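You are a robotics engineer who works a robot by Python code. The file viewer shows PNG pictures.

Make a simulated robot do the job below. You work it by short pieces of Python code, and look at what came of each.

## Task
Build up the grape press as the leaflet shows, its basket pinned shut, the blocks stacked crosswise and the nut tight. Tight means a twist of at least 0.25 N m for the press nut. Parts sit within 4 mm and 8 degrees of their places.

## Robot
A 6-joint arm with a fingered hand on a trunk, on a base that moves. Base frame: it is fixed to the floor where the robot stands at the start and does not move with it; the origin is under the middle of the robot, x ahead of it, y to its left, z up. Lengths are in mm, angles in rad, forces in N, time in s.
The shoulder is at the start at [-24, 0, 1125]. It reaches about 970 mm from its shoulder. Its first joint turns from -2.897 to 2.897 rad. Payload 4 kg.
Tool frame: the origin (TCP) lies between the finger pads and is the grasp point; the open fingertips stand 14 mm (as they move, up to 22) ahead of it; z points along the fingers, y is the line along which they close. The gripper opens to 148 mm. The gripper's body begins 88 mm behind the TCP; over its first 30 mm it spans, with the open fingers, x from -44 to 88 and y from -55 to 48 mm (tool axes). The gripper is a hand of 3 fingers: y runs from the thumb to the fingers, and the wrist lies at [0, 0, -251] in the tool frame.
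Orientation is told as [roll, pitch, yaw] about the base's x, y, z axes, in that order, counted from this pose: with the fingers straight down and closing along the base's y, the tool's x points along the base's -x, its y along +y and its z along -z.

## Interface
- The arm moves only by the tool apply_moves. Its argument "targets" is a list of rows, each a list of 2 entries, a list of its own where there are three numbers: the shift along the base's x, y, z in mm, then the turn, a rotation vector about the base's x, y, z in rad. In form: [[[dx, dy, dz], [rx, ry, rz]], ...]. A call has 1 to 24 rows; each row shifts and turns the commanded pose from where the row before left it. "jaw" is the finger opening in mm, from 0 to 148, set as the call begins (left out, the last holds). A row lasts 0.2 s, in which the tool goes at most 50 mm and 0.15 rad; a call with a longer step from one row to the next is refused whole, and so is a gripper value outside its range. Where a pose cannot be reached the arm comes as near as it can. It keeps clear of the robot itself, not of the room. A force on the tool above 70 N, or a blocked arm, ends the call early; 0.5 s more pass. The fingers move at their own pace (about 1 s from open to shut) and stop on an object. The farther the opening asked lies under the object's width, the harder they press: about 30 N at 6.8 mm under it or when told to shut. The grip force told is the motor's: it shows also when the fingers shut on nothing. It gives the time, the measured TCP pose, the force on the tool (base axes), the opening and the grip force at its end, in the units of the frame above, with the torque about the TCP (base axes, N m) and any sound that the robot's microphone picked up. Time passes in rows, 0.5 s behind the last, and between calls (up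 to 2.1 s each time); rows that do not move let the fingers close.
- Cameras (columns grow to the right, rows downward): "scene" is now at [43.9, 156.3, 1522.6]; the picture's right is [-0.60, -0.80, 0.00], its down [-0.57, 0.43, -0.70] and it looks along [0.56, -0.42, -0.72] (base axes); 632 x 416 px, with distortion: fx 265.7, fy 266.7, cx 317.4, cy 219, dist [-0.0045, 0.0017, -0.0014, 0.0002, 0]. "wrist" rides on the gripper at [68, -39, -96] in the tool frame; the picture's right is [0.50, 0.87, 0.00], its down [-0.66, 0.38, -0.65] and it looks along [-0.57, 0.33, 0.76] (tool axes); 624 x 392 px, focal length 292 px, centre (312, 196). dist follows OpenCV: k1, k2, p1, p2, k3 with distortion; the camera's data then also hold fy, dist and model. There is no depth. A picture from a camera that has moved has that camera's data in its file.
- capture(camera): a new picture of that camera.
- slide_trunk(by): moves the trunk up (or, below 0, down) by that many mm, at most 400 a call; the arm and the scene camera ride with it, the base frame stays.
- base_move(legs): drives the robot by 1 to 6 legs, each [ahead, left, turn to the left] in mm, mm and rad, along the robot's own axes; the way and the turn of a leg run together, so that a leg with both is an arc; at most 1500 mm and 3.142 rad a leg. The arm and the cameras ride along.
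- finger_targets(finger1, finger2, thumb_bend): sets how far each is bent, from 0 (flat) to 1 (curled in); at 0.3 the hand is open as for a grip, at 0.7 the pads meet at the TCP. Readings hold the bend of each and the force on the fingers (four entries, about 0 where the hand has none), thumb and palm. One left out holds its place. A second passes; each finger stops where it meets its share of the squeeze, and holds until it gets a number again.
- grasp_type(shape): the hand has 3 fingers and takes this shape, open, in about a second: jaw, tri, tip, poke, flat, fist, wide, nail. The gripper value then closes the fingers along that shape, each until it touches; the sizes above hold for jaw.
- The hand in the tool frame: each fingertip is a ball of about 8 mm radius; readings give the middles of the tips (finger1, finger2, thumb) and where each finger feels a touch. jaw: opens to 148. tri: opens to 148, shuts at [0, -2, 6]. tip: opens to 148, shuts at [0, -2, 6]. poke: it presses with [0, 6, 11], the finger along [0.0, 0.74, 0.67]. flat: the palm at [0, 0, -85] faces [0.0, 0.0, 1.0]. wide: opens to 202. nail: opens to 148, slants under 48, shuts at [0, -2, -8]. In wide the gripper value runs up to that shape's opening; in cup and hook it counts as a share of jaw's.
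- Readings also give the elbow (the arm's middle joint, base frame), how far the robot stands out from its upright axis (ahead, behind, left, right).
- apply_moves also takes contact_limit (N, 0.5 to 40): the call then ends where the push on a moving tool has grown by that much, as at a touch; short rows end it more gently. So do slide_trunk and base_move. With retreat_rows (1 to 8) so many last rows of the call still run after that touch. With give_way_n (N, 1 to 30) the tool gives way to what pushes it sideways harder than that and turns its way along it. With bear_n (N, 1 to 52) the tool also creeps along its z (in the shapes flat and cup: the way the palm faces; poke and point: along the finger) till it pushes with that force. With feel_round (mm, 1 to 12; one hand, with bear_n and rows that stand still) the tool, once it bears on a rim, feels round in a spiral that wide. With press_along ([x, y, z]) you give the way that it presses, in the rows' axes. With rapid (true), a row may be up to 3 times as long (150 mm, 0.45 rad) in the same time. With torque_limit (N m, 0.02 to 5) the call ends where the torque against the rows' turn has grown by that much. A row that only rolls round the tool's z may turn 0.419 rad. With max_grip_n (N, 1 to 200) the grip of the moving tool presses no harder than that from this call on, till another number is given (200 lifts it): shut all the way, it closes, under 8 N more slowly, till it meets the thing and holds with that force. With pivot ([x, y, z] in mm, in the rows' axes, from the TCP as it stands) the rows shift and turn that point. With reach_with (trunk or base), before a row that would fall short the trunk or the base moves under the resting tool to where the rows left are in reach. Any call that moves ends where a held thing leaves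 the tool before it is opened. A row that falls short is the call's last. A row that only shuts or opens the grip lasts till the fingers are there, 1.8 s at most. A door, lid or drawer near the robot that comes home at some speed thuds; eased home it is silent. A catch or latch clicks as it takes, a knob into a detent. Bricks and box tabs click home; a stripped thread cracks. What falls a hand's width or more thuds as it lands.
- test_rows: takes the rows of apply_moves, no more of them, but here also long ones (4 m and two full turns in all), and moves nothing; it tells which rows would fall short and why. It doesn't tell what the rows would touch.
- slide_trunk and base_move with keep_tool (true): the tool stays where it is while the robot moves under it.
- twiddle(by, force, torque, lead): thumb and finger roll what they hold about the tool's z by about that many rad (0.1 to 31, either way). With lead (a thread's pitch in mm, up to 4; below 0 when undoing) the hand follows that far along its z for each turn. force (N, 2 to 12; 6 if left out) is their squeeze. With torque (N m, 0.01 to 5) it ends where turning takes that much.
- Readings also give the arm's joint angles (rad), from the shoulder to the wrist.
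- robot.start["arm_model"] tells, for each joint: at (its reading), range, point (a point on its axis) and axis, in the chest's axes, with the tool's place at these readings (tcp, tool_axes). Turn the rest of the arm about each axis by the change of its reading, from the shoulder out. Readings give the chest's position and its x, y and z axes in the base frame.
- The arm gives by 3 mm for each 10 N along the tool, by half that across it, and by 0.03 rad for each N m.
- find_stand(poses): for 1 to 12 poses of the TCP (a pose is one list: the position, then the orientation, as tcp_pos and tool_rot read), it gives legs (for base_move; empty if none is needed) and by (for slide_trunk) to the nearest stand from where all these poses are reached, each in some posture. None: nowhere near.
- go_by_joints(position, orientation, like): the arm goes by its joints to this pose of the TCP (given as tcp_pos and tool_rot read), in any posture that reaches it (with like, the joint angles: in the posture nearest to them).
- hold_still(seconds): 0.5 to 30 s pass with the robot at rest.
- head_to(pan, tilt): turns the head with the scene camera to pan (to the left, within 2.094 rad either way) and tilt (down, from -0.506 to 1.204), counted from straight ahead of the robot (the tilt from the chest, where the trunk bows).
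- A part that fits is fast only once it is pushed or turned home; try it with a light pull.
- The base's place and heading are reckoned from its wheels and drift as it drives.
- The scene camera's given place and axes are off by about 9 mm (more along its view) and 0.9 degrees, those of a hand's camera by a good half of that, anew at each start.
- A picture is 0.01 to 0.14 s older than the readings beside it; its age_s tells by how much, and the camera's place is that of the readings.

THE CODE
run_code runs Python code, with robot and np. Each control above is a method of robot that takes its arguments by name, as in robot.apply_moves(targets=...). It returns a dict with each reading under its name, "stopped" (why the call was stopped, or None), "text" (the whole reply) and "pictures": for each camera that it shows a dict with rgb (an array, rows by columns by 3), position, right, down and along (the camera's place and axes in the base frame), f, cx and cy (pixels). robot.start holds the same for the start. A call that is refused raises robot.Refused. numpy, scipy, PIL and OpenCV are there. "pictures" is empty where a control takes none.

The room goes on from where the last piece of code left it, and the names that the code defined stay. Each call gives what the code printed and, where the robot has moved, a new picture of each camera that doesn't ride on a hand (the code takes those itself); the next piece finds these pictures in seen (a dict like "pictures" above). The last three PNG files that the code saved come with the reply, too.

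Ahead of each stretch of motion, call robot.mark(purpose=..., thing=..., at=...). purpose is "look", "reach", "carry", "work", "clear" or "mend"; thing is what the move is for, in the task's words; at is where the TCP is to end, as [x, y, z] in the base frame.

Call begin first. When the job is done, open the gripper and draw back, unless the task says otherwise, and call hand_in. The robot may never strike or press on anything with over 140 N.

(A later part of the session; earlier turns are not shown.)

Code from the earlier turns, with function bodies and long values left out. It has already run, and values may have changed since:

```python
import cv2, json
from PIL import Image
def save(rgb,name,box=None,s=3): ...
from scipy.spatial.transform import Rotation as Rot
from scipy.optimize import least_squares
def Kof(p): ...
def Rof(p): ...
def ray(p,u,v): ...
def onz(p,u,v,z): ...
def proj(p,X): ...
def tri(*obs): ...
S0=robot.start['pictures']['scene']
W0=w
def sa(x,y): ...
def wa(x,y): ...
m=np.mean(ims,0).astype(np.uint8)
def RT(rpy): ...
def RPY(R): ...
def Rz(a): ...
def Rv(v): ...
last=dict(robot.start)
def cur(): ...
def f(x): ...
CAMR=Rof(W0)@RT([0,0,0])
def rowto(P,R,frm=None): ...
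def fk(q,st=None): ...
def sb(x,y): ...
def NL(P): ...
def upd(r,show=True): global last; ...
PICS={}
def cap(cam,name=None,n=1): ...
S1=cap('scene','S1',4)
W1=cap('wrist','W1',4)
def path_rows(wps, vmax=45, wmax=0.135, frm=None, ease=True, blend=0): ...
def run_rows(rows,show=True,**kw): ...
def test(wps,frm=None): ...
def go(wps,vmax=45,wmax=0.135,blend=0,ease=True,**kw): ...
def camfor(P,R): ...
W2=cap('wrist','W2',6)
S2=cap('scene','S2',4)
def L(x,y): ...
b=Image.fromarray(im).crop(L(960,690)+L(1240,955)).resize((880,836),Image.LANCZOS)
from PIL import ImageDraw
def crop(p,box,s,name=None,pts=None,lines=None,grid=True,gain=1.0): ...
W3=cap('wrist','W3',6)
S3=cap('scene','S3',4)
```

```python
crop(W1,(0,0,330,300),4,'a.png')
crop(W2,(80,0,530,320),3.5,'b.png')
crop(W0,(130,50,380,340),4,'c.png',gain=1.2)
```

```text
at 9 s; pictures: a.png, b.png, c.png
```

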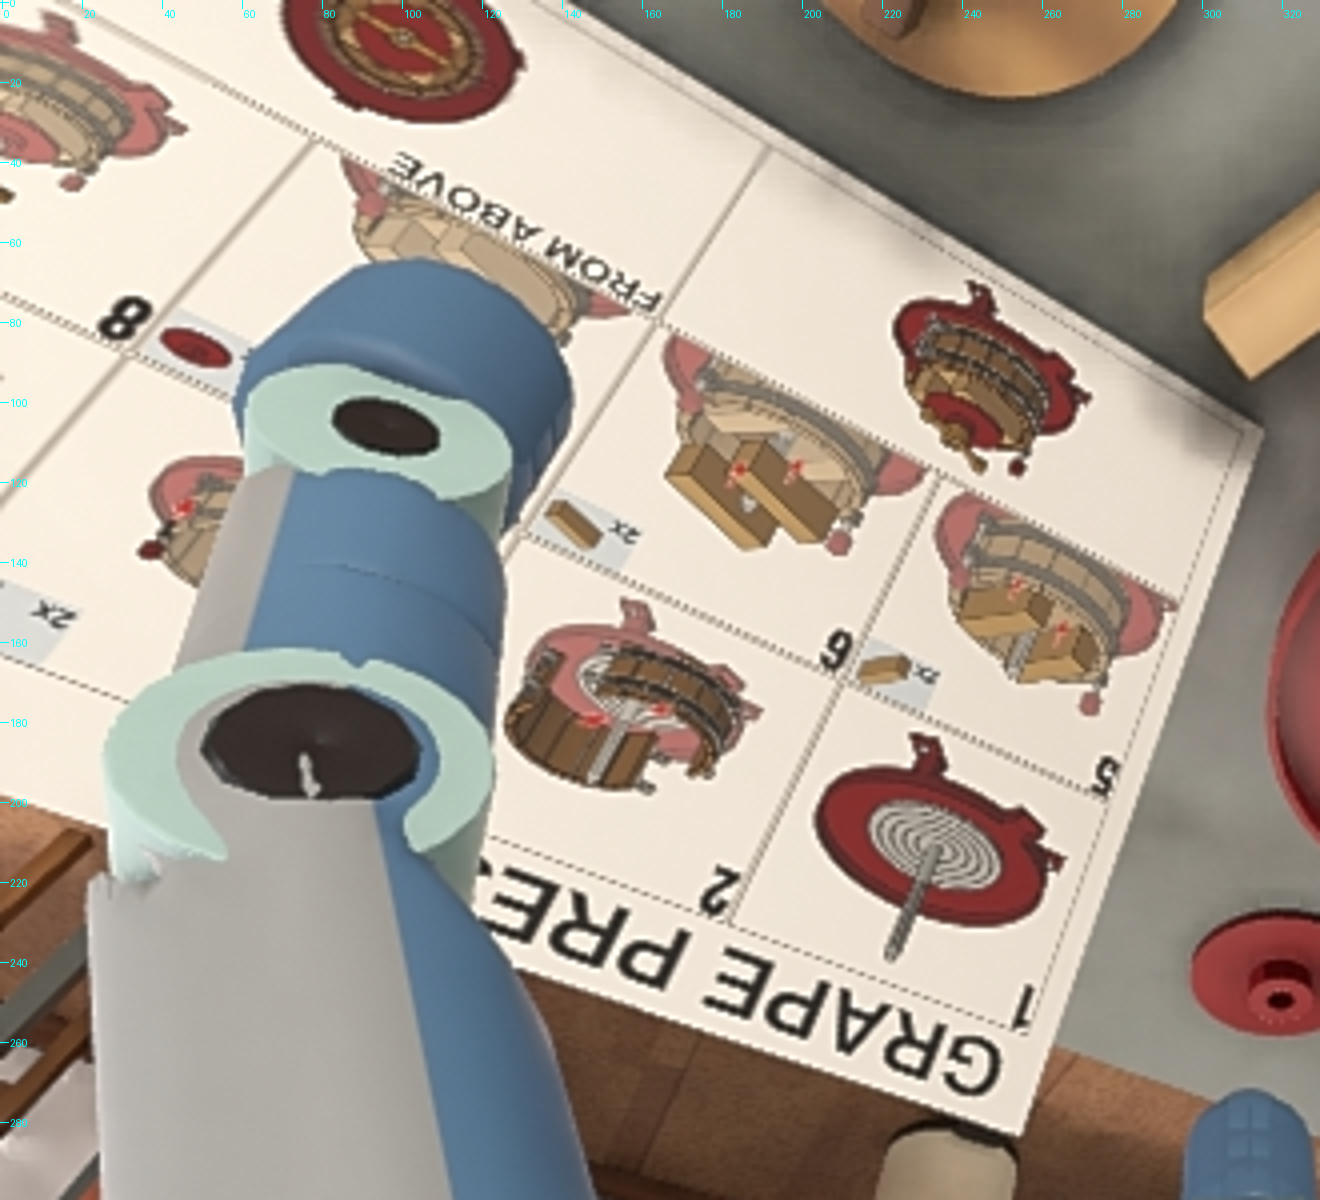

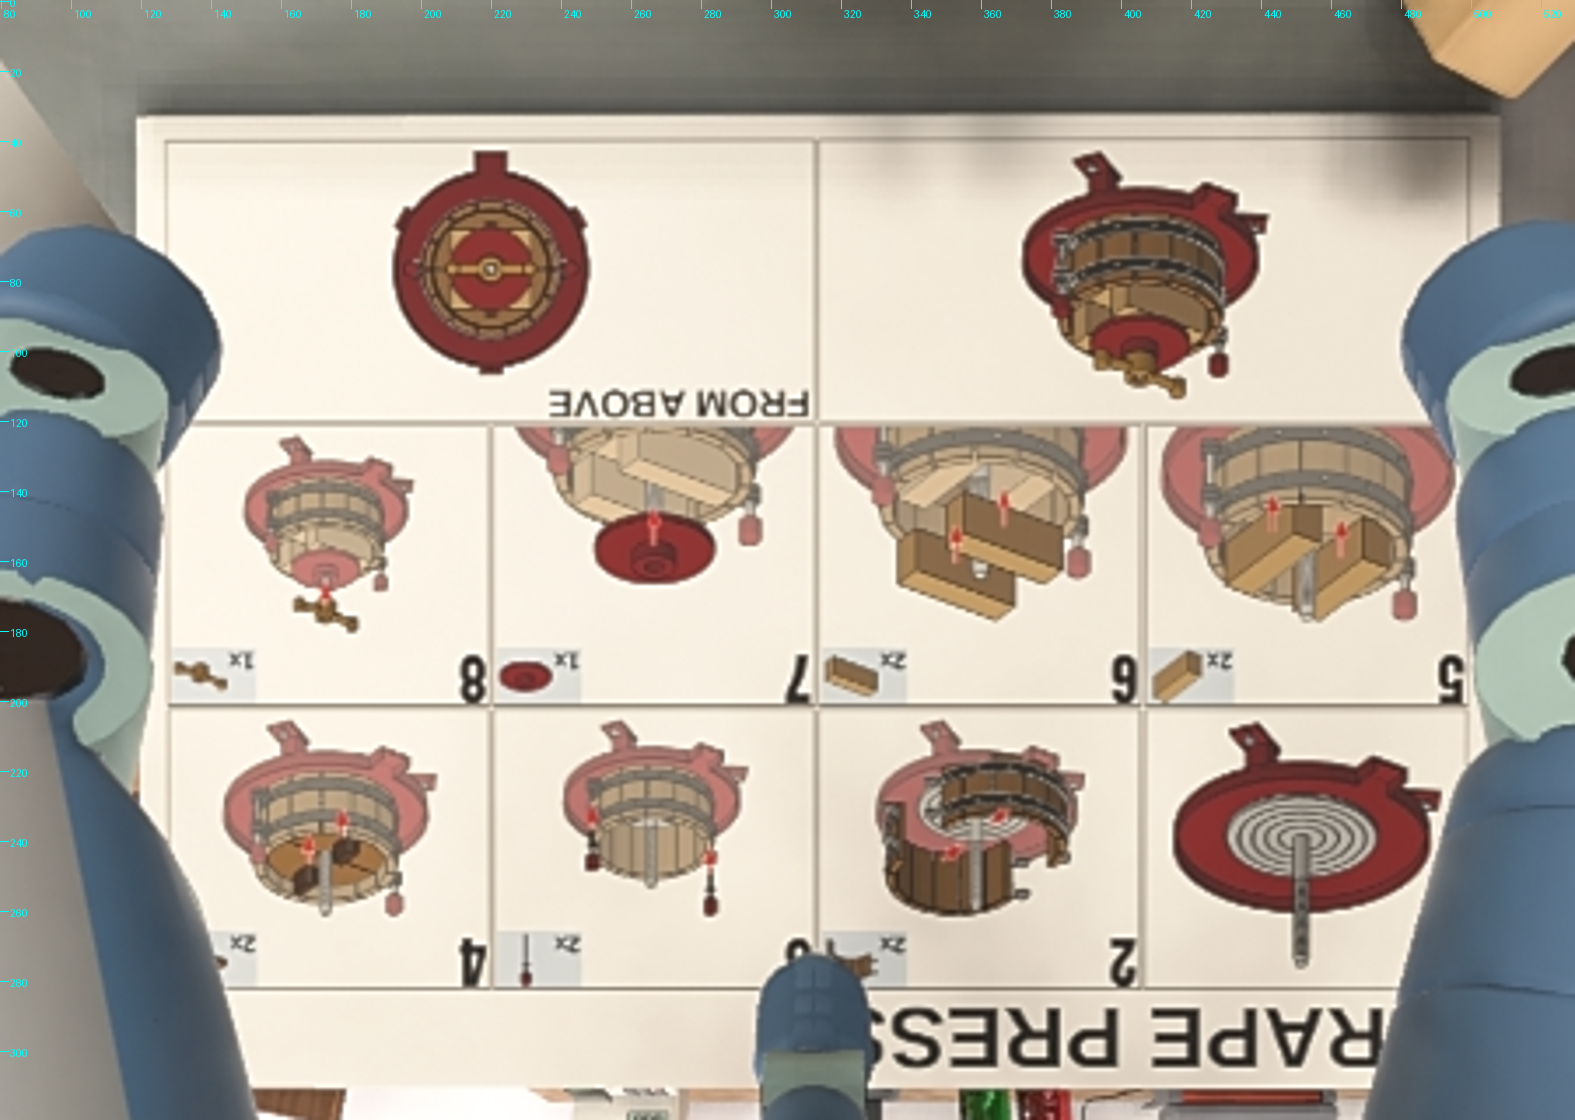

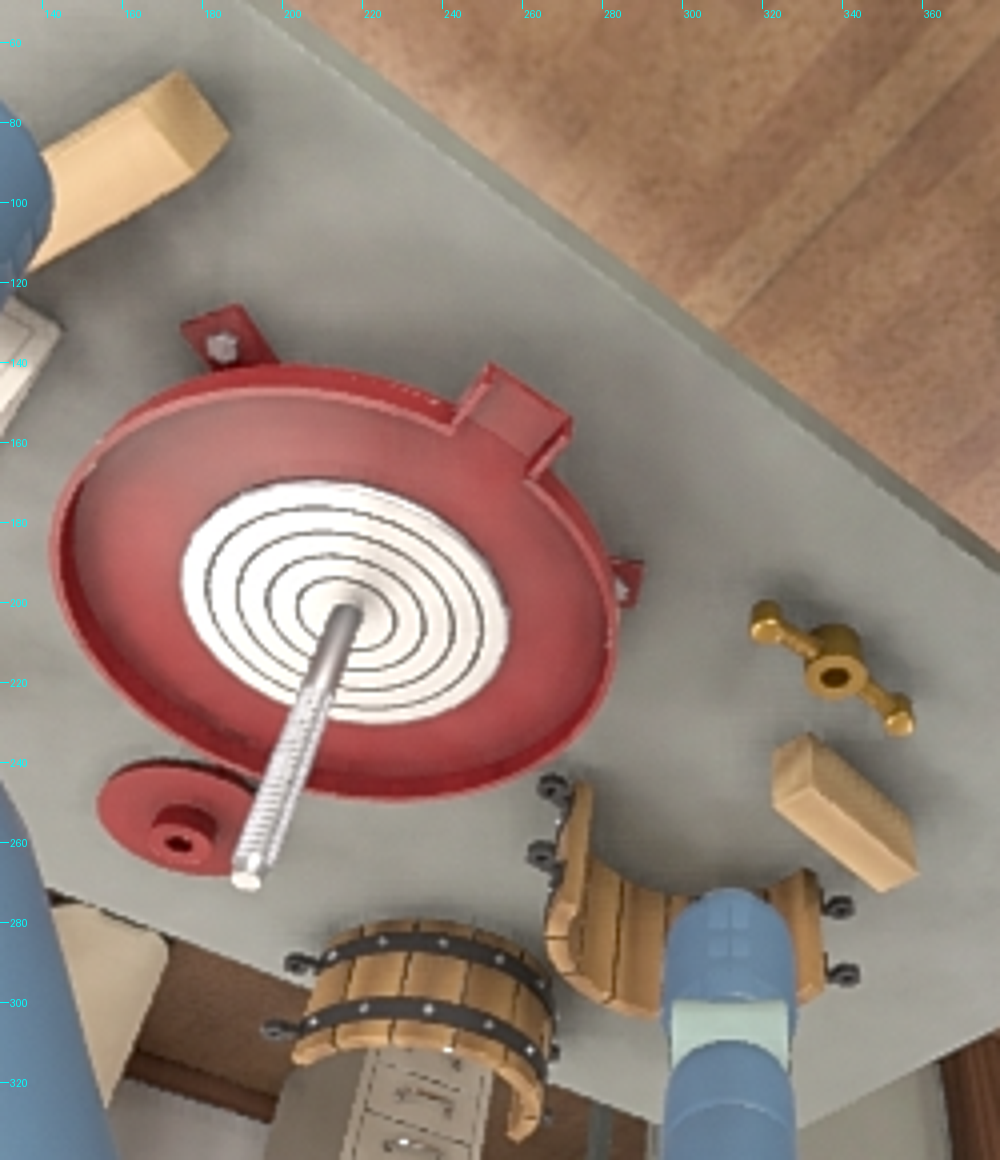

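```python
OBS=[]
def add(pic,x0,y0,s,**pts):
    for k,(x,y) in pts.items(): OBS.append((pic,k,x0+x/s-.5,y0+y/s-.5))
add('S2',160,210,6,plate=(743,170),sptop=(1028,329),h2ru=(598,524),h2rl=(614,574),h2lu=(120,826),h2ll=(168,862),h1lu=(87,264),h1ll=(124,318),h1ru=(479,102),h1rl=(495,159),
 u5=(247,329),u4=(336,310),u3=(406,262),l5=(282,383),l3=(432,316),b1a=(210,944),b1b=(486,849),b1c=(493,918),b1d=(211,1016),boltL=(873,793),nut=(646,1029),ballL=(517,1096),ballR=(768,960))
add('S2',310,140,6,LTL=(318,312),LTR=(976,68),LBR=(997,573),LBL=(421,866),gbm=(728,698),b2a=(511,848),b2b=(566,845),b2c=(641,1063),b2d=(574,1068))
add('W1',280,10,4,b2b=(85,272),b2a=(131,339),b2d=(388,154),boltR=(316,378),sptop=(529,923),plate=(160,960),l1=(289,1070),l2=(346,1048),l3=(409,1043),l4=(467,1056),u1=(297,1136),u2=(356,1116),u3=(423,1111),u4=(484,1124),u5=(517,1151),h1rl=(252,1082),h1ru=(259,1149))
add('W1',0,0,4,gbm=(769,147),gm=(660,321),g34a=(313,140),g12a=(936,473),g12b=(840,680),g34b=(130,356),g12t=(730,922),LTL=(1022,1136),LBL=(1265,428),gBL=(1243,433))
add('W2',80,0,3.5,gbm=(817,140),gm=(816,424),g34a=(491,425),g12a=(1144,424),g12b=(1142,707),g34b=(492,707),g12t=(1140,989),LBL=(1501,116),gBL=(1469,138),LBR=(136,117),b2a=(1512,98))
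add('W3',250,110,7,h2rl=(136,203),h2ru=(101,355),h2ll=(1360,148),h2lu=(1468,299))
add('W3',130,190,6,plate=(293,277),l2=(857,341),l3=(975,287),l4=(1124,272),l5=(1266,301),u2=(836,488),u3=(963,432),u4=(1125,419),u5=(1280,450),h1rl=(745,474),h1ru=(717,620),h1ll=(1436,488),h1lu=(1459,631))
add('W3',340,15,8,b1c=(213,196),b1b=(135,444),b1a=(907,657),b1d=(1034,433))
add('W0',130,50,4,boltR=(222,346),sptop=(247,880),plate=(179,844),nut=(834,677),ballR=(767,622),ballL=(898,715),b1c=(809,777),b1b=(777,808),b1a=(884,892),b1d=(918,870),u1=(313,1023),u2=(363,1008),u3=(429,1009),u4=(489,1024),u5=(529,1050),l1=(333,957),l2=(383,941),l3=(443,943),l4=(500,959),l5=(537,984),h2rl=(552,789),h2ru=(541,856),h2ll=(840,907),h2lu=(846,975),LBL=(64,328))
add('S0',195,150,8,sptop=(1057,343),plate=(772,342),nut=(663,1022),ballL=(540,1077),ballR=(786,980),boltL=(897,863),h2ru=(623,601),h2rl=(633,678),h2lu=(153,815),h2ll=(187,890),h1lu=(93,382),h1ll=(122,461),h1ru=(500,250),h1rl=(514,326),u5=(262,436),u4=(352,424),u3=(428,387),l5=(287,514),l4=(372,498),l3=(446,460))
CAL=dict(W=np.zeros(6),S=np.zeros(6));GRP={'W0':'g0','S0':'g0'};GC={'g0':np.zeros(3)}
def cc_(name,cal=None,gc=None):
    p=PICS[name] if isinstance(name,str) else name
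    cal=cal or CAL;gc=gc or GC
    c=cal['S' if 'dist' in p else 'W'];M=Rof(p)
    pos=np.array(p['position'])+M.T@c[3:];M=Rv(c[:3]/1000)@M
    g=GRP.get(name) if isinstance(name,str) else None
    if g:
        G=Rz(gc[g][2]/1000);piv=np.array([570,-275,0]);pos=G@(pos-piv)+piv+[gc[g][0],gc[g][1],0];M=M@G.T
    q=dict(p);q.update(position=pos,right=M[0],down=M[1],along=M[2]);return q
def pj(p,X):
    X=np.atleast_2d(X);M=np.array([p['right'],p['down'],p['along']]);c=(X-p['position'])@M.T
    x=c[:,0]/c[:,2];y=c[:,1]/c[:,2]
    if 'dist' in p:
        k1,k2,p1,p2,k3=p['dist'];r2=x*x+y*y;g=1+k1*r2+k2*r2*r2
        x,y=x*g+2*p1*x*y+p2*(r2+2*x*x),y*g+p1*(r2+2*y*y)+2*p2*x*y
    return np.c_[p['f']*x+p['cx'],p.get('fy',p['f'])*y+p['cy']]
PTS={}
def BA(extra=None,nex=None,verbose=True):
    global CAL,GC
    names=[k for k in dict.fromkeys(o[1] for o in OBS) if sum(o[1]==k for o in OBS)>=2]
    for k in names:
        if k not in PTS: PTS[k]=tri(*[(cc_(o[0]),o[2],o[3]) for o in OBS if o[1]==k])[0]
    gs=list(GC);pics=list(dict.fromkeys(o[0] for o in OBS))
    idx={p:[(names.index(o[1]),o[2],o[3]) for o in OBS if o[0]==p and o[1] in names] for p in pics}
    ne=0 if nex is None else len(nex)
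    x0=np.r_[CAL['W'],CAL['S'],np.ravel([GC[g] for g in gs]),np.ravel([PTS[k] for k in names]),[] if nex is None else nex]
    def un(x):
        cal=dict(W=x[:6],S=x[6:12]);gc={g:x[12+3*i:15+3*i] for i,g in enumerate(gs)}
        o=12+3*len(gs);return cal,gc,x[o:o+3*len(names)].reshape(-1,3),x[len(x)-ne:]
    def f(x):
        cal,gc,X,ex=un(x);res=[]
        for p in pics:
            a=np.array(idx[p]);res.append((pj(cc_(p,cal,gc),X[a[:,0].astype(int)])-a[:,1:]).ravel()/0.35)
        res+= [cal['W'][:3]/6,cal['W'][3:]/3.5,cal['S'][:3]/10,cal['S'][3:]/7]+[gc[g]/[10,10,10] for g in gs]
        if extra: res.append(extra(cal,gc,dict(zip(names,X)),ex))
        return np.concatenate(res)
    s=least_squares(f,x0,loss='soft_l1',f_scale=2)
    CAL,GC,X,ex=un(s.x);PTS.update(dict(zip(names,X)))
    sd=np.sqrt(np.diag(np.linalg.inv(s.jac.T@s.jac)))
    print('W',CAL['W'],'+-',sd[:6],'S',CAL['S'],'+-',sd[6:12],GC)
    for p in pics:
        a=np.array(idx[p]);e=pj(cc_(p),X[a[:,0].astype(int)])-a[:,1:];en=np.linalg.norm(e,axis=1)
        print(p,'rms %.2f'%np.sqrt((e**2).mean()),[(names[int(i)],round(v,1)) for i,v in zip(a[:,0],en) if v>0.9])
    if verbose:
        o=12+3*len(gs)
        for i,k in enumerate(names): print(k,X[i],sd[o+3*i:o+3*i+3],end=' | ')
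    return ex,sd[len(sd)-ne:]
BA()
```

```text
W [-6.1  0.6 -1.3 -0.2 -2.3 -5.3] +- [1.3 1.7 1.4 1.7 2.4 1.9] S [-21.9  -2.6 -21.5   3.2  -2.   15.1] +- [2.  2.5 1.6 2.7 2.4 2.7] {'g0': array([ 3.7, -1.5,  6.3])}
S2 rms 0.28 [('b1d', np.float64(0.9))]
W1 rms 0.30 [('u5', np.float64(1.1)), ('g12a', np.float64(0.9))]
W2 rms 0.21 []
W3 rms 0.19 []
W0 rms 0.24 [('b1a', np.float64(1.0))]
S0 rms 0.16 []
plate [ 847.6 -311.3  784.4] [1.1 1.4 3.1] | sptop [ 572.5 -284.8  970.3] [1.  1.5 3. ] | h2ru [ 687.3 -127.8  827.7] [1.3 1.5 3.2] | h2rl [ 687.  -127.3  778.1] [1.3 1.5 3.3] | h2lu [693.   88.7 835.3] [1.5 1.5 3.3] | h2ll [693.5  88.8 785. ] [1.5 1.5 3.4] | h1lu [980.2   5.1 831.4] [3.7 1.3 3.9] | h1ll [980.3   5.6 781.3] [4.2 1.3 4.4] | h1ru [ 944.2 -206.2  837. ] [1.5 1.4 3.2] | h1rl [ 945.5 -206.   786.2] [1.7 1.4 3.3] | u5 [890.6 -44.4 830.3] [1.8 1.3 3.3] | u4 [869.8 -83.2 832.6] [1.6 1.3 3.2] | u3 [ 873.2 -125.1  831.5] [1.5 1.3 3.2] | l5 [888.4 -44.6 780.4] [2.6 1.3 3.8] | l3 [ 873.  -125.1  781.7] [1.5 1.4 3.2] | b1a [642.5  82.8 804.6] [1.4 1.6 3.5] | b1b [604.4 -19.4 806.1] [1.2 1.5 3.3] | b1c [580.1  -9.1 796.2] [1.1 1.5 3.3] | b1d [616.2  93.6 801.6] [1.3 1.7 3.4] | boltL [ 528.9 -162.8  771.2] [2.  2.  5.2] | nut [511.5 -36.8 787. ] [1.4 1.7 3.3] | ballL [523.9  14.5 781.6] [1.4 1.7 3.4] | ballR [500.9 -87.9 781.6] [1.3 1.7 3.3] | LTL [ 665.1 -477.8 1026.5] [1.4 1.4 3.1] | LBR [ 432.4 -854.8  766.8] [2.  3.9 4.9] | LBL [ 520.  -446.2  765.2] [0.8 1.6 3.2] | gbm [ 481.1 -652.5  770.1] [1.2 1.7 3.3] | b2a [ 487.9 -465.4  802.9] [1.  1.6 3.2] | b2b [ 470.9 -489.   803.5] [1.  1.6 3.5] | b2d [ 397.6 -403.8  801.1] [0.8 1.7 3.4] | boltR [ 488.9 -381.7  770.1] [1.2 1.6 3.5] | l1 [ 928.6 -185.8  781.6] [3.8 1.9 4. ] | l2 [ 891.8 -161.9  782.1] [1.6 1.4 3.2] | l4 [870.3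 -82.8 782.5] [1.6 1.4 3.3] | u1 [ 926.8 -186.8  832.5] [3.6 1.8 3.8] | u2 [ 892.8 -162.5  832. ] [1.6 1.4 3.2] | gm [ 523.  -661.3  846.2] [1.4 1.7 3.2] | g34a [ 502.6 -760.3  846.5] [1.4 2.  3.2] | g12a [ 542.5 -563.5  848.3] [1.4 1.5 3.3] | g12b [ 586.8 -572.6  922.3] [1.4 1.5 3.1] | g34b [ 545.9 -769.7  921.4] [1.3 1.8 3. ] | g12t [ 628.9 -581.3  997.8] [1.4 1.4 3.1] | gBL [ 523.9 -454.8  767.9] [1.3 1.6 3.5] |
at 9 s; pictures: none, as the robot has not moved
```

```python
from scipy.ndimage import map_coordinates, gaussian_filter
def circ(c,r,a=None):
    a=np.linspace(0,2*np.pi,121) if a is None else np.asarray(a)
    return np.c_[c[0]+r*np.cos(a),c[1]+r*np.sin(a),np.full(len(a),c[2])]
def rect(p,c,z,half,res=0.25,gain=1.0):
    # top view of plane z around c; picture up = +x, left = +y
    n=int(2*half/res);g=(np.arange(n)-(n-1)/2)*res
    X=np.stack([np.repeat(c[0]-g,n),np.tile(c[1]-g,n),np.full(n*n,z)],1)
    uv=pj(p,X).astype(np.float32)
    out=cv2.remap(p['rgb'],uv[:,0].reshape(n,n),uv[:,1].reshape(n,n),cv2.INTER_CUBIC)
    if gain!=1: out=(255*(out/255.)**(1/gain)).astype(np.uint8)
    return out
def snap(p,X,Xn,kind,w=2.5,thr=8):
    # X points on curve, Xn the same points shifted outward; gives image points
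    a=pj(p,X);b=pj(p,Xn);T=np.gradient(a,axis=0);T/=np.linalg.norm(T,axis=1)[:,None]+1e-9
    N=np.c_[-T[:,1],T[:,0]]
    s=np.arange(-w,w+.01,0.1);out=[]
    img=p['rgb'].astype(float)
    for i in range(len(a)):
        if not(3<a[i,0]<img.shape[1]-4 and 3<a[i,1]<img.shape[0]-4): continue
        ss=np.arange(-w-1,w+1.01,0.1);q=a[i]+ss[:,None]*N[i]
        v=np.stack([map_coordinates(img[:,:,k],[q[:,1],q[:,0]],order=1) for k in range(3)],1)
        v=gaussian_filter(v,(4,0))
        if kind=='dark': g=v.mean(1);sc=(g[:-20]+g[20:])/2-g[10:-10]
        else: sc=np.linalg.norm(v[15:-5]-v[5:-15],axis=1)/1.73
        j=int(np.argmax(sc))
        if sc[j]>thr and 0<j<len(sc)-1: out.append((i,*(a[i]+s[j]*N[i]),*N[i]))
    return np.array(out)
def fitcurves(model,x0,pics,kinds,ws=(3,2,1.5),prior=None,thr=8,masks=None,quiet=False):
    x=np.array(x0,float);ps=[cc_(k) for k in pics]
    for w_ in ws:
        cs=model(x);D=[]
        for ip,p in enumerate(ps):
            for j,c in enumerate(cs):
                o=snap(p,c,c,kinds[j],w_,thr)
                if len(o) and masks is not None: o=o[masks(ip,j,o)]
                if len(o): D.append((p,j,o))
        def f(x):
            cs=model(x);r=[((pj(p,cs[j][o[:,0].astype(int)])-o[:,1:3])*o[:,3:5]).sum(1) for p,j,o in D]
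            if prior: r.append(prior(x))
            return np.concatenate(r)
        s=least_squares(f,x,loss='cauchy',f_scale=0.3);x=s.x
    if not quiet: print('fit',np.round(x,2).tolist(),'n',len(s.fun),'med %.2f'%np.median(abs(s.fun)))
    return x
z0=tri((cc_('S2'),329.3,294.8),(cc_('W1'),390,174.5));print(z0)
ims=[rect(cc_(k),z0[0],z0[0][2],180,0.5) for k in ['W1','W3','S2']]
Image.fromarray(np.hstack(ims)).save('a.png')
p=cc_('W3')
def P3(x,y,z,box=(250,110,7),p=p): return onz(p,box[0]+x/box[2]-.5,box[1]+y/box[2]-.5,z)
for z in (762,):
    print([P3(*a,z) for a in [(236,155),(297,158),(1155,100),(1222,100)]])
for z in (845,850,855):
    print(z,[P3(*a,z) for a in [(190,437),(257,433),(1311,373),(1386,368)]])
```

```text
(array([ 572.1, -284.2,  816.2]), [0.5, 0.5])
[array([ 687.7, -110.7,  762. ]), array([689.4, -99.4, 762. ]), array([693.2,  59.8, 762. ]), array([694.4,  72. , 762. ])]
845 [array([ 693. , -112.4,  845. ]), array([ 693.3, -101.6,  845. ]), array([697.9,  62.6, 845. ]), array([698.1,  73.9, 845. ])]
850 [array([ 689.5, -111.2,  850. ]), array([ 689.8, -100.7,  850. ]), array([694.3,  60.4, 850. ]), array([694.5,  71.5, 850. ])]
855 [array([ 686. , -110.1,  855. ]), array([686.3, -99.8, 855. ]), array([690.7,  58.2, 855. ]), array([690.9,  69.1, 855. ])]
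at 9 s; pictures: none, as the robot has not moved
```

```python
ims=[rect(cc_(k),z0[0],z0[0][2],190,0.6) for k in ['W1','W3','S2']]
Image.fromarray(np.hstack(ims)).save('a.png')
for k in ['W1','S2']:
    p=cc_(k);rr=np.arange(5,145,1.0)
    prof=[np.median(map_coordinates(p['rgb'][:,:,1].astype(float),pj(p,circ(z0[0],r))[:,::-1].T,order=1)) for r in rr]
    print(k,[(int(r),int(v)) for r,v in zip(rr,prof) if r<90])
```

```text
W1 [(5, 88), (6, 88), (7, 97), (8, 108), (9, 114), (10, 119), (11, 131), (12, 135), (13, 138), (14, 139), (15, 140), (16, 141), (17, 143), (18, 147), (19, 151), (20, 149), (21, 132), (22, 107), (23, 88), (24, 91), (25, 122), (26, 147), (27, 156), (28, 157), (29, 156), (30, 155), (31, 156), (32, 157), (33, 160), (34, 161), (35, 147), (36, 116), (37, 92), (38, 93), (39, 127), (40, 153), (41, 160), (42, 161), (43, 162), (44, 161), (45, 160), (46, 161), (47, 163), (48, 165), (49, 155), (50, 124), (51, 95), (52, 97), (53, 131), (54, 156), (55, 162), (56, 166), (57, 164), (58, 162), (59, 162), (60, 162), (61, 164), (62, 166), (63, 160), (64, 128), (65, 93), (66, 97), (67, 129), (68, 158), (69, 165), (70, 165), (71, 165), (72, 164), (73, 163), (74, 164), (75, 167), (76, 168), (77, 150), (78, 118), (79, 86), (80, 65), (81, 57), (82, 54), (83, 55), (84, 56), (85, 57), (86, 58), (87, 57), (88, 57), (89, 57)]
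S2 [(5, 84), (6, 93), (7, 105), (8, 128), (9, 154), (10, 178), (11, 195), (12, 204), (13, 210), (14, 215), (15, 218), (16, 221), (17, 223), (18, 228), (19, 226), (20, 209), (21, 181), (22, 146), (23, 125), (24, 131), (25, 163), (26, 196), (27, 225), (28, 236), (29, 236), (30, 235), (31, 237), (32, 240), (33, 234), (34, 217), (35, 188), (36, 155), (37, 131), (38, 128), (39, 158), (40, 197), (41, 226), (42, 238), (43, 240), (44, 238), (45, 238), (46, 240), (47, 235), (48, 218), (49, 193), (50, 159), (51, 136), (52, 134), (53, 160), (54, 202), (55, 227), (56, 237), (57, 237), (58, 235), (59, 235), (60, 238), (61, 234), (62, 219), (63, 192), (64, 158), (65, 131), (66, 134), (67, 167), (68, 202), (69, 230), (70, 238), (71, 239), (72, 238), (73, 236), (74, 233), (75, 222), (76, 198), (77, 165), (78, 130), (79, 104), (80, 85), (81, 77), (82, 75), (83, 78), (84, 79), (85, 79), (86, 79), (87, 79), (88, 79), (89, 79)]
at 9 s; pictures: a.png
```

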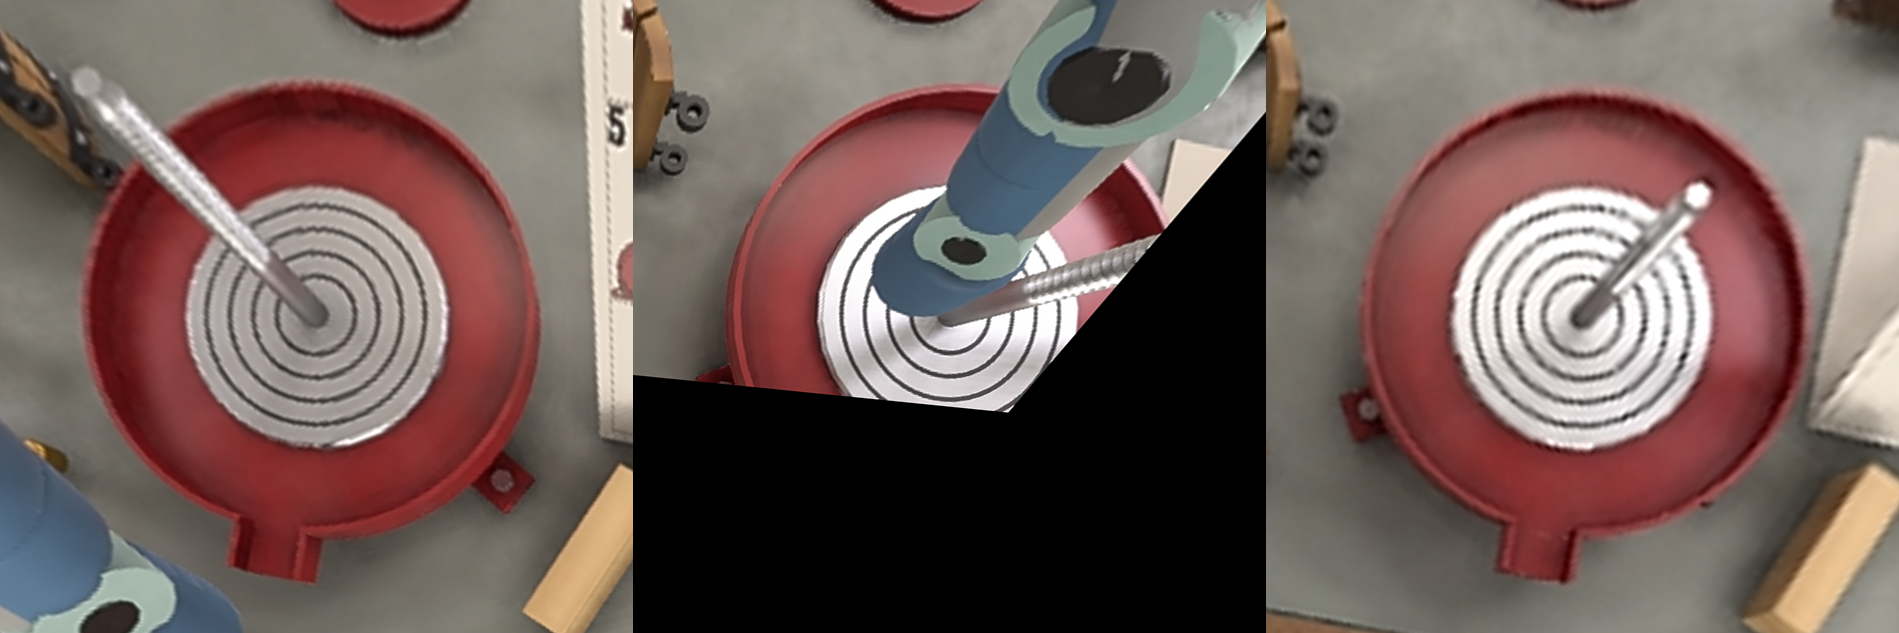

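```python
AR=np.linspace(0,2*np.pi,121)
RINGD=[]
def addrings(pic,c,rs,thr=25):
    p=cc_(pic)
    for j,r in enumerate(rs):
        o=snap(p,circ(c,r),None,'dark',1.8,thr)
        if len(o): RINGD.append((pic,j,o))
def ringmodel(x): return [circ(x[:3],x[3]+x[4]*j) for j in range(4)]
xr=fitcurves(ringmodel,[572,-284,816,23.4,14],['W1','W3','S2'],['dark']*4,thr=25)
for k in ['W1','W3','S2','W0','S0']: addrings(k,xr[:3],[xr[3]+xr[4]*j for j in range(4)])
def extra(cal,gc,X,ex):
    cs=ringmodel(ex);r=[];ps={}
    for pic,j,o in RINGD:
        if pic not in ps: ps[pic]=cc_(pic,cal,gc)
        r.append(((pj(ps[pic],cs[j][o[:,0].astype(int)])-o[:,1:3])*o[:,3:5]).sum(1)/0.9)
    r.append((X['sptop'][:2]-ex[:2])/0.3)
    for a,b in [('h2ru','h2rl'),('h2lu','h2ll'),('h1ru','h1rl'),('u3','l3'),('u4','l4')]: r.append((X[a]-X[b])[:2]/0.3)
    r.append(np.array([X['h2ru'][2]-X['h1lu'][2],X['h2lu'][2]-X['h1ru'][2],X['b1a'][2]-X['b2a'][2],X['b1b'][2]-X['b2b'][2],X['boltL'][2]-X['boltR'][2],X['LBL'][2]-X['LBR'][2],X['LTL'][2]-X['LBL'][2]-(X['LTL'][2]-X['LBL'][2])])/0.5)
    return np.concatenate(r)
xr,sd=BA(extra,xr,verbose=False);print(xr,sd)
for k in ['sptop','h2ru','h2rl','h2lu','h2ll','h1ru','h1lu','boltL','boltR','LBL','b1a','b2a','plate','nut']: print(k,PTS[k])
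xrim=fitcurves(lambda x:[circ([xr[0],xr[1],x[0]],x[1]),circ([xr[0],xr[1],x[0]],x[2])],[828,129,133],['W1','W3','S2'],['e','e'],thr=6)
crop(cc_('W3'),(0,0,260,200),6,'a.png',lines=[pj(cc_('W3'),c) for c in [circ([xr[0],xr[1],xrim[0]],xrim[1]),circ([xr[0],xr[1],xrim[0]],xrim[2]),circ(xr[:3],78)]])
crop(W1,(300,80,480,240),8,'b.png',gain=1.3)
b=PTS['boltL']-PTS['boltR'];print('bolt line yaw',np.degrees(np.arctan2(b[1],b[0]))-90)
```

```text
fit [572.53, -284.27, 816.77, 23.28, 14.01] n 1143 med 0.10
Traceback (most recent call last):
  File "code19", line 11, in <module>
    for k in ['W1','W3','S2','W0','S0']: addrings(k,xr[:3],[xr[3]+xr[4]*j for j in range(4)])
                                         ~~~~~~~~^^^^^^^^^^^^^^^^^^^^^^^^^^^^^^^^^^^^^^^^^^^^
  File "code19", line 7, in addrings
    o=snap(p,circ(c,r),None,'dark',1.8,thr)
  File "code17", line 16, in snap
    a=pj(p,X);b=pj(p,Xn);T=np.gradient(a,axis=0);T/=np.linalg.norm(T,axis=1)[:,None]+1e-9
                ~~^^^^^^
  File "code16", line 27, in pj
    X=np.atleast_2d(X);M=np.array([p['right'],p['down'],p['along']]);c=(X-p['position'])@M.T
                                                                        ~^~~~~~~~~~~~~~
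TypeError: unsupported operand type(s) for -: 'NoneType' and 'float'
at 9 s; pictures: none, as the robot has not moved
```

```python
def addrings(pic,c,rs,thr=25):
    p=cc_(pic)
    for j,r in enumerate(rs):
        o=snap(p,circ(c,r),circ(c,r),'dark',1.8,thr)
        if len(o): RINGD.append((pic,j,o))
for k in ['W1','W3','S2','W0','S0']: addrings(k,xr[:3],[xr[3]+xr[4]*j for j in range(4)])
def extra(cal,gc,X,ex):
    cs=ringmodel(ex);r=[];ps={}
    for pic,j,o in RINGD:
        if pic not in ps: ps[pic]=cc_(pic,cal,gc)
        r.append(((pj(ps[pic],cs[j][o[:,0].astype(int)])-o[:,1:3])*o[:,3:5]).sum(1)/0.9)
    r.append((X['sptop'][:2]-ex[:2])/0.3)
    for a,b in [('h2ru','h2rl'),('h2lu','h2ll'),('h1ru','h1rl'),('u3','l3'),('u4','l4')]: r.append((X[a]-X[b])[:2]/0.3)
    r.append(np.array([X['h2ru'][2]-X['h1lu'][2],X['h2lu'][2]-X['h1ru'][2],X['b1a'][2]-X['b2a'][2],X['b1b'][2]-X['b2b'][2],X['boltL'][2]-X['boltR'][2],X['LBL'][2]-X['LBR'][2]])/0.5)
    return np.concatenate(r)
xr,sd=BA(extra,xr,verbose=False);print(xr,sd)
for k in ['sptop','h2ru','h2rl','h2lu','h2ll','h1ru','h1lu','boltL','boltR','LBL','b1a','b2a','plate','nut']: print(k,PTS[k])
xrim=fitcurves(lambda x:[circ([xr[0],xr[1],x[0]],x[1]),circ([xr[0],xr[1],x[0]],x[2])],[828,129,133],['W1','W3','S2'],['e','e'],thr=6)
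crop(cc_('W3'),(0,0,260,200),6,'a.png',lines=[pj(cc_('W3'),c) for c in [circ([xr[0],xr[1],xrim[0]],xrim[1]),circ([xr[0],xr[1],xrim[0]],xrim[2]),circ(xr[:3],78)]])
crop(W1,(300,80,480,240),8,'b.png',gain=1.3)
b=PTS['boltL']-PTS['boltR'];print('bolt line yaw',np.degrees(np.arctan2(b[1],b[0]))-90)
```

```text
W [-6.1  2.8 -1.   0.3 -2.3 -4.6] +- [0.9 1.2 1.1 1.5 2.3 1.8] S [-22.6  -3.2 -20.3   2.2  -2.3  15.9] +- [1.3 1.6 1.3 2.1 2.1 2.4] {'g0': array([ 3.1, -1.5,  6.6])}
S2 rms 0.31 [('b1d', np.float64(1.1))]
W1 rms 0.30 [('u5', np.float64(1.1))]
W2 rms 0.22 []
W3 rms 0.20 []
W0 rms 0.27 [('b1a', np.float64(1.0))]
S0 rms 0.18 []
[ 573.2 -284.8  816.4   23.4   14. ] [0.6 1.3 2.8 0.1 0. ]
sptop [ 573.2 -284.9  969.7]
h2ru [ 687.6 -128.   827.7]
h2rl [ 687.6 -127.9  777.4]
h2lu [693.4  88.1 835.2]
h2ll [693.5  88.1 785.1]
h1ru [ 946.4 -207.   835.4]
h1lu [985.1   4.9 827.8]
boltL [ 530.3 -163.7  769.7]
boltR [ 489.5 -382.2  769.7]
LBL [ 520.6 -446.9  765. ]
b1a [643.6  82.8 803. ]
b2a [ 488.4 -466.   802.9]
plate [ 848.3 -312.1  784. ]
nut [512.3 -37.3 786.2]
fit [824.03, 128.71, 132.7] n 477 med 0.20
bolt line yaw -10.576444681328823
at 9 s; pictures: a.png, b.png
```

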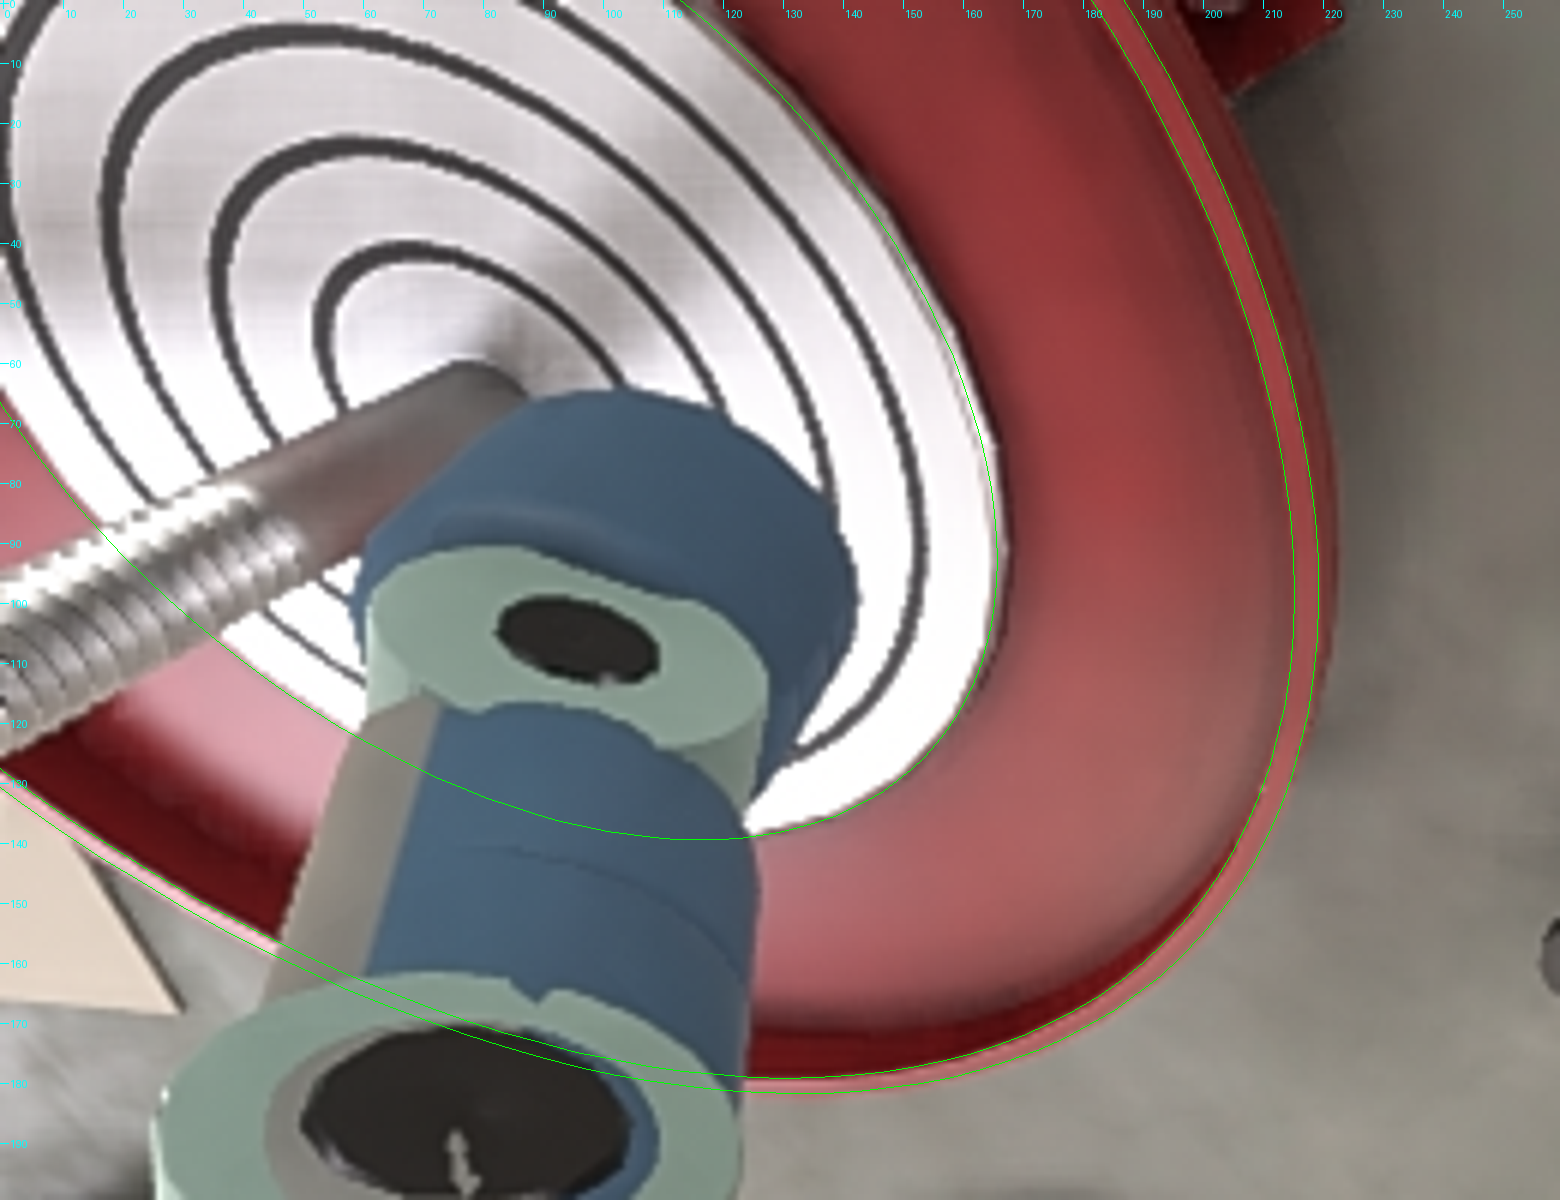

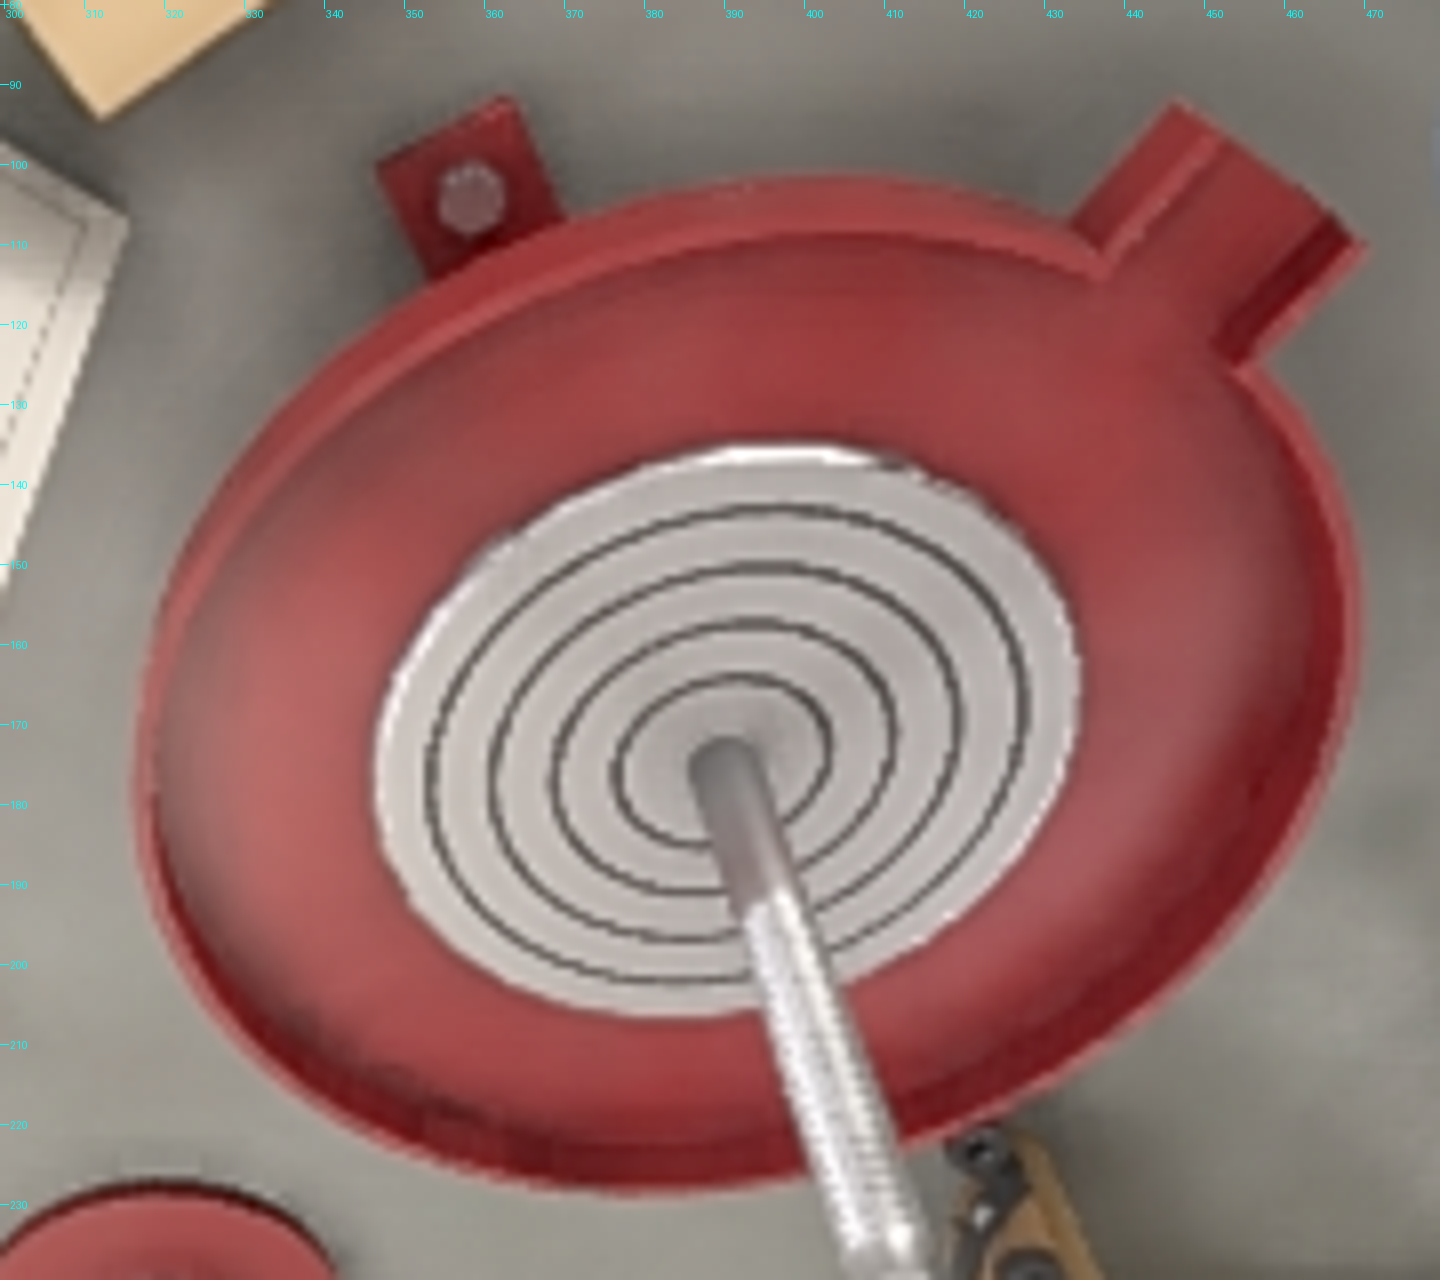

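```python
p=cc_('W1')
sp=[P3(*a,824,(300,80,8),p) for a in [(1100,272),(1220,140),(1238,372),(1365,243)]]
for v in [np.mean(sp,0)-xr[:3],(sp[1]+sp[3])/2-xr[:3]]: print(np.degrees(np.arctan2(-v[1],-v[0])))
def U(a): return np.array([np.cos(a),np.sin(a),0.])
c2=(PTS['h2ru']+PTS['h2lu'])/2;d=PTS['h2lu']-PTS['h2ru'];a2=np.arctan2(d[1],d[0])-np.pi/2
G=c2+90.5*U(a2);G[2]=822;print(G,np.degrees(a2))
robot.mark(purpose='reach',thing='basket half',at=G.tolist())
go([(G+[0,0,110],RT([0,0,a2-np.pi/2]))])
W4=cap('wrist','W4',6);S4=cap('scene','S4',4)
crop(W4,(0,0,624,392),2.5,'a.png',pts=pj(cc_('W4'),np.array([PTS[k] for k in PTS if k[0] in 'hulps' ])))
```

```text
-10.043526023606901
-10.023323824410056
[781.  -22.4 822. ] -1.5549185433842425
t 11.3 stop None | pos [779.5, -23.3, 932.2] rot [0.0, -0.004, -1.599] F [1.1, -0.9, 0.2] M [-0.01, -0.03, 0.01] gap 148.2 ff 0.1 q [-0.463, 0.675, 0.0, 1.422, -0.077, 0.927, 0.367]
    ["joints allow a turn about the tool's z of: [2.618, -3.316]"]
at 11 s; pictures: scene, a.png
```

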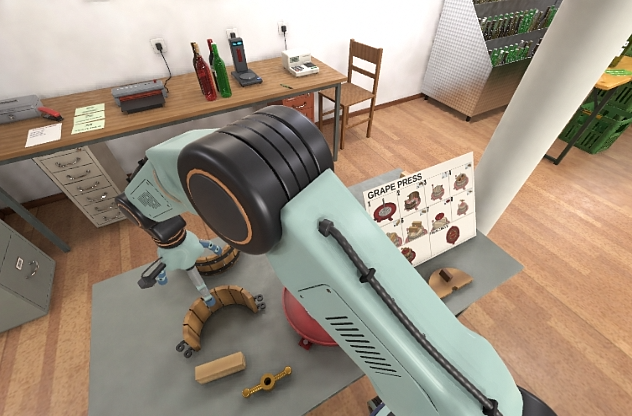

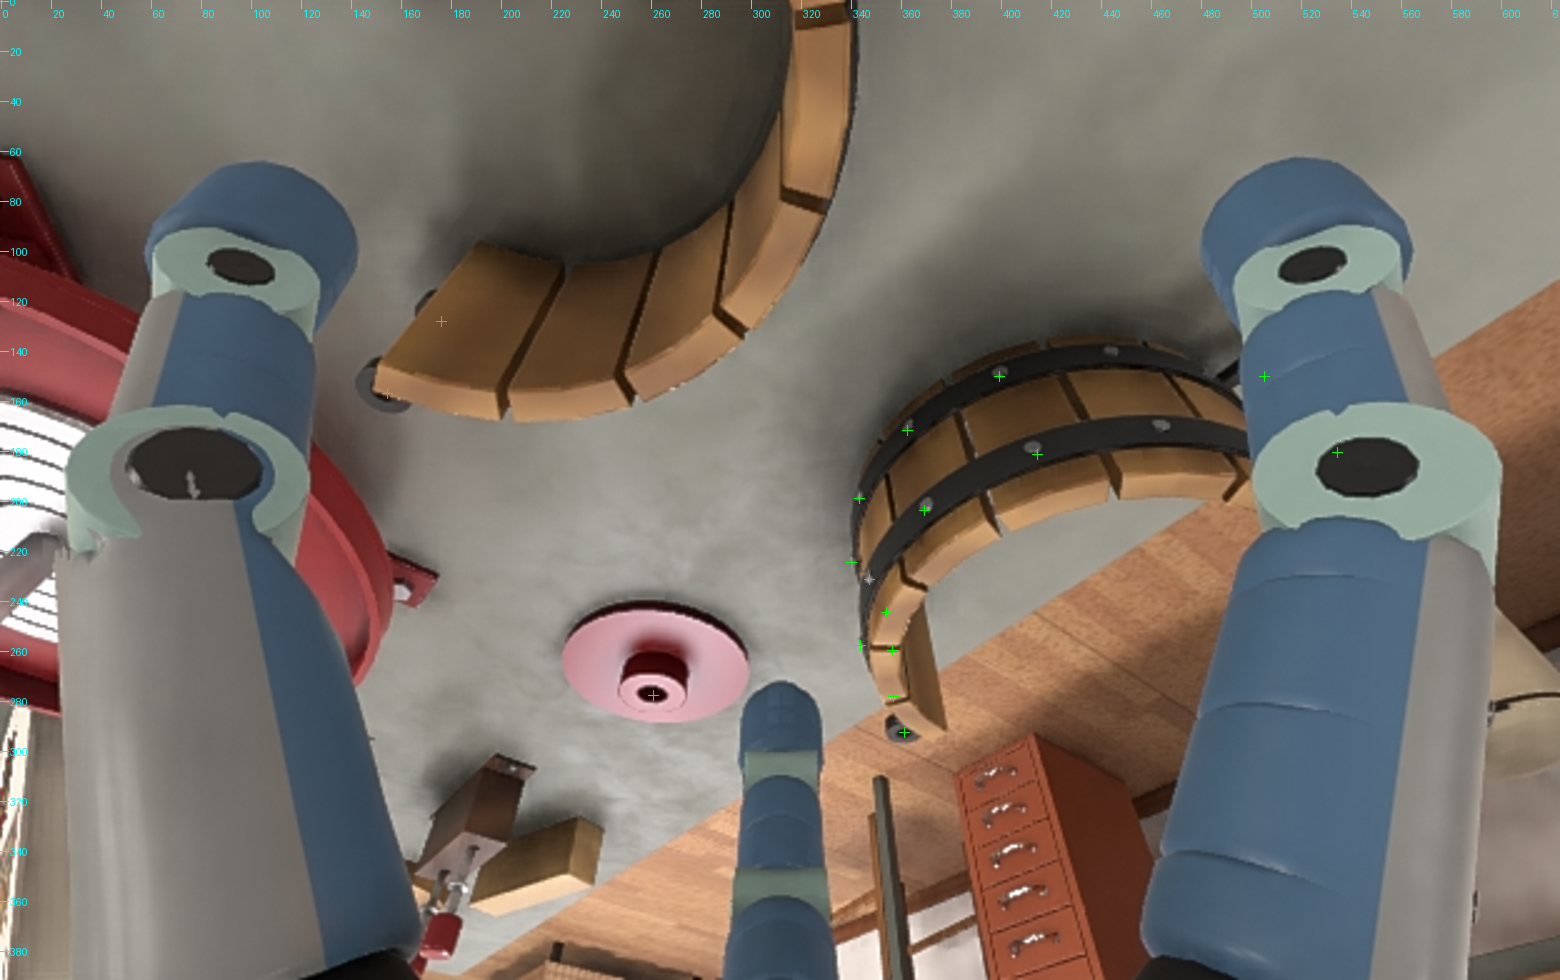

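```python
crop(W4,(130,0,360,180),7,'a.png',gain=1.3)
crop(W4,(210,120,510,310),5,'b.png',gain=1.3)
crop(W4,(130,210,260,392),7,'c.png',gain=1.3)
```

```text
at 11 s; pictures: a.png, b.png, c.png
```

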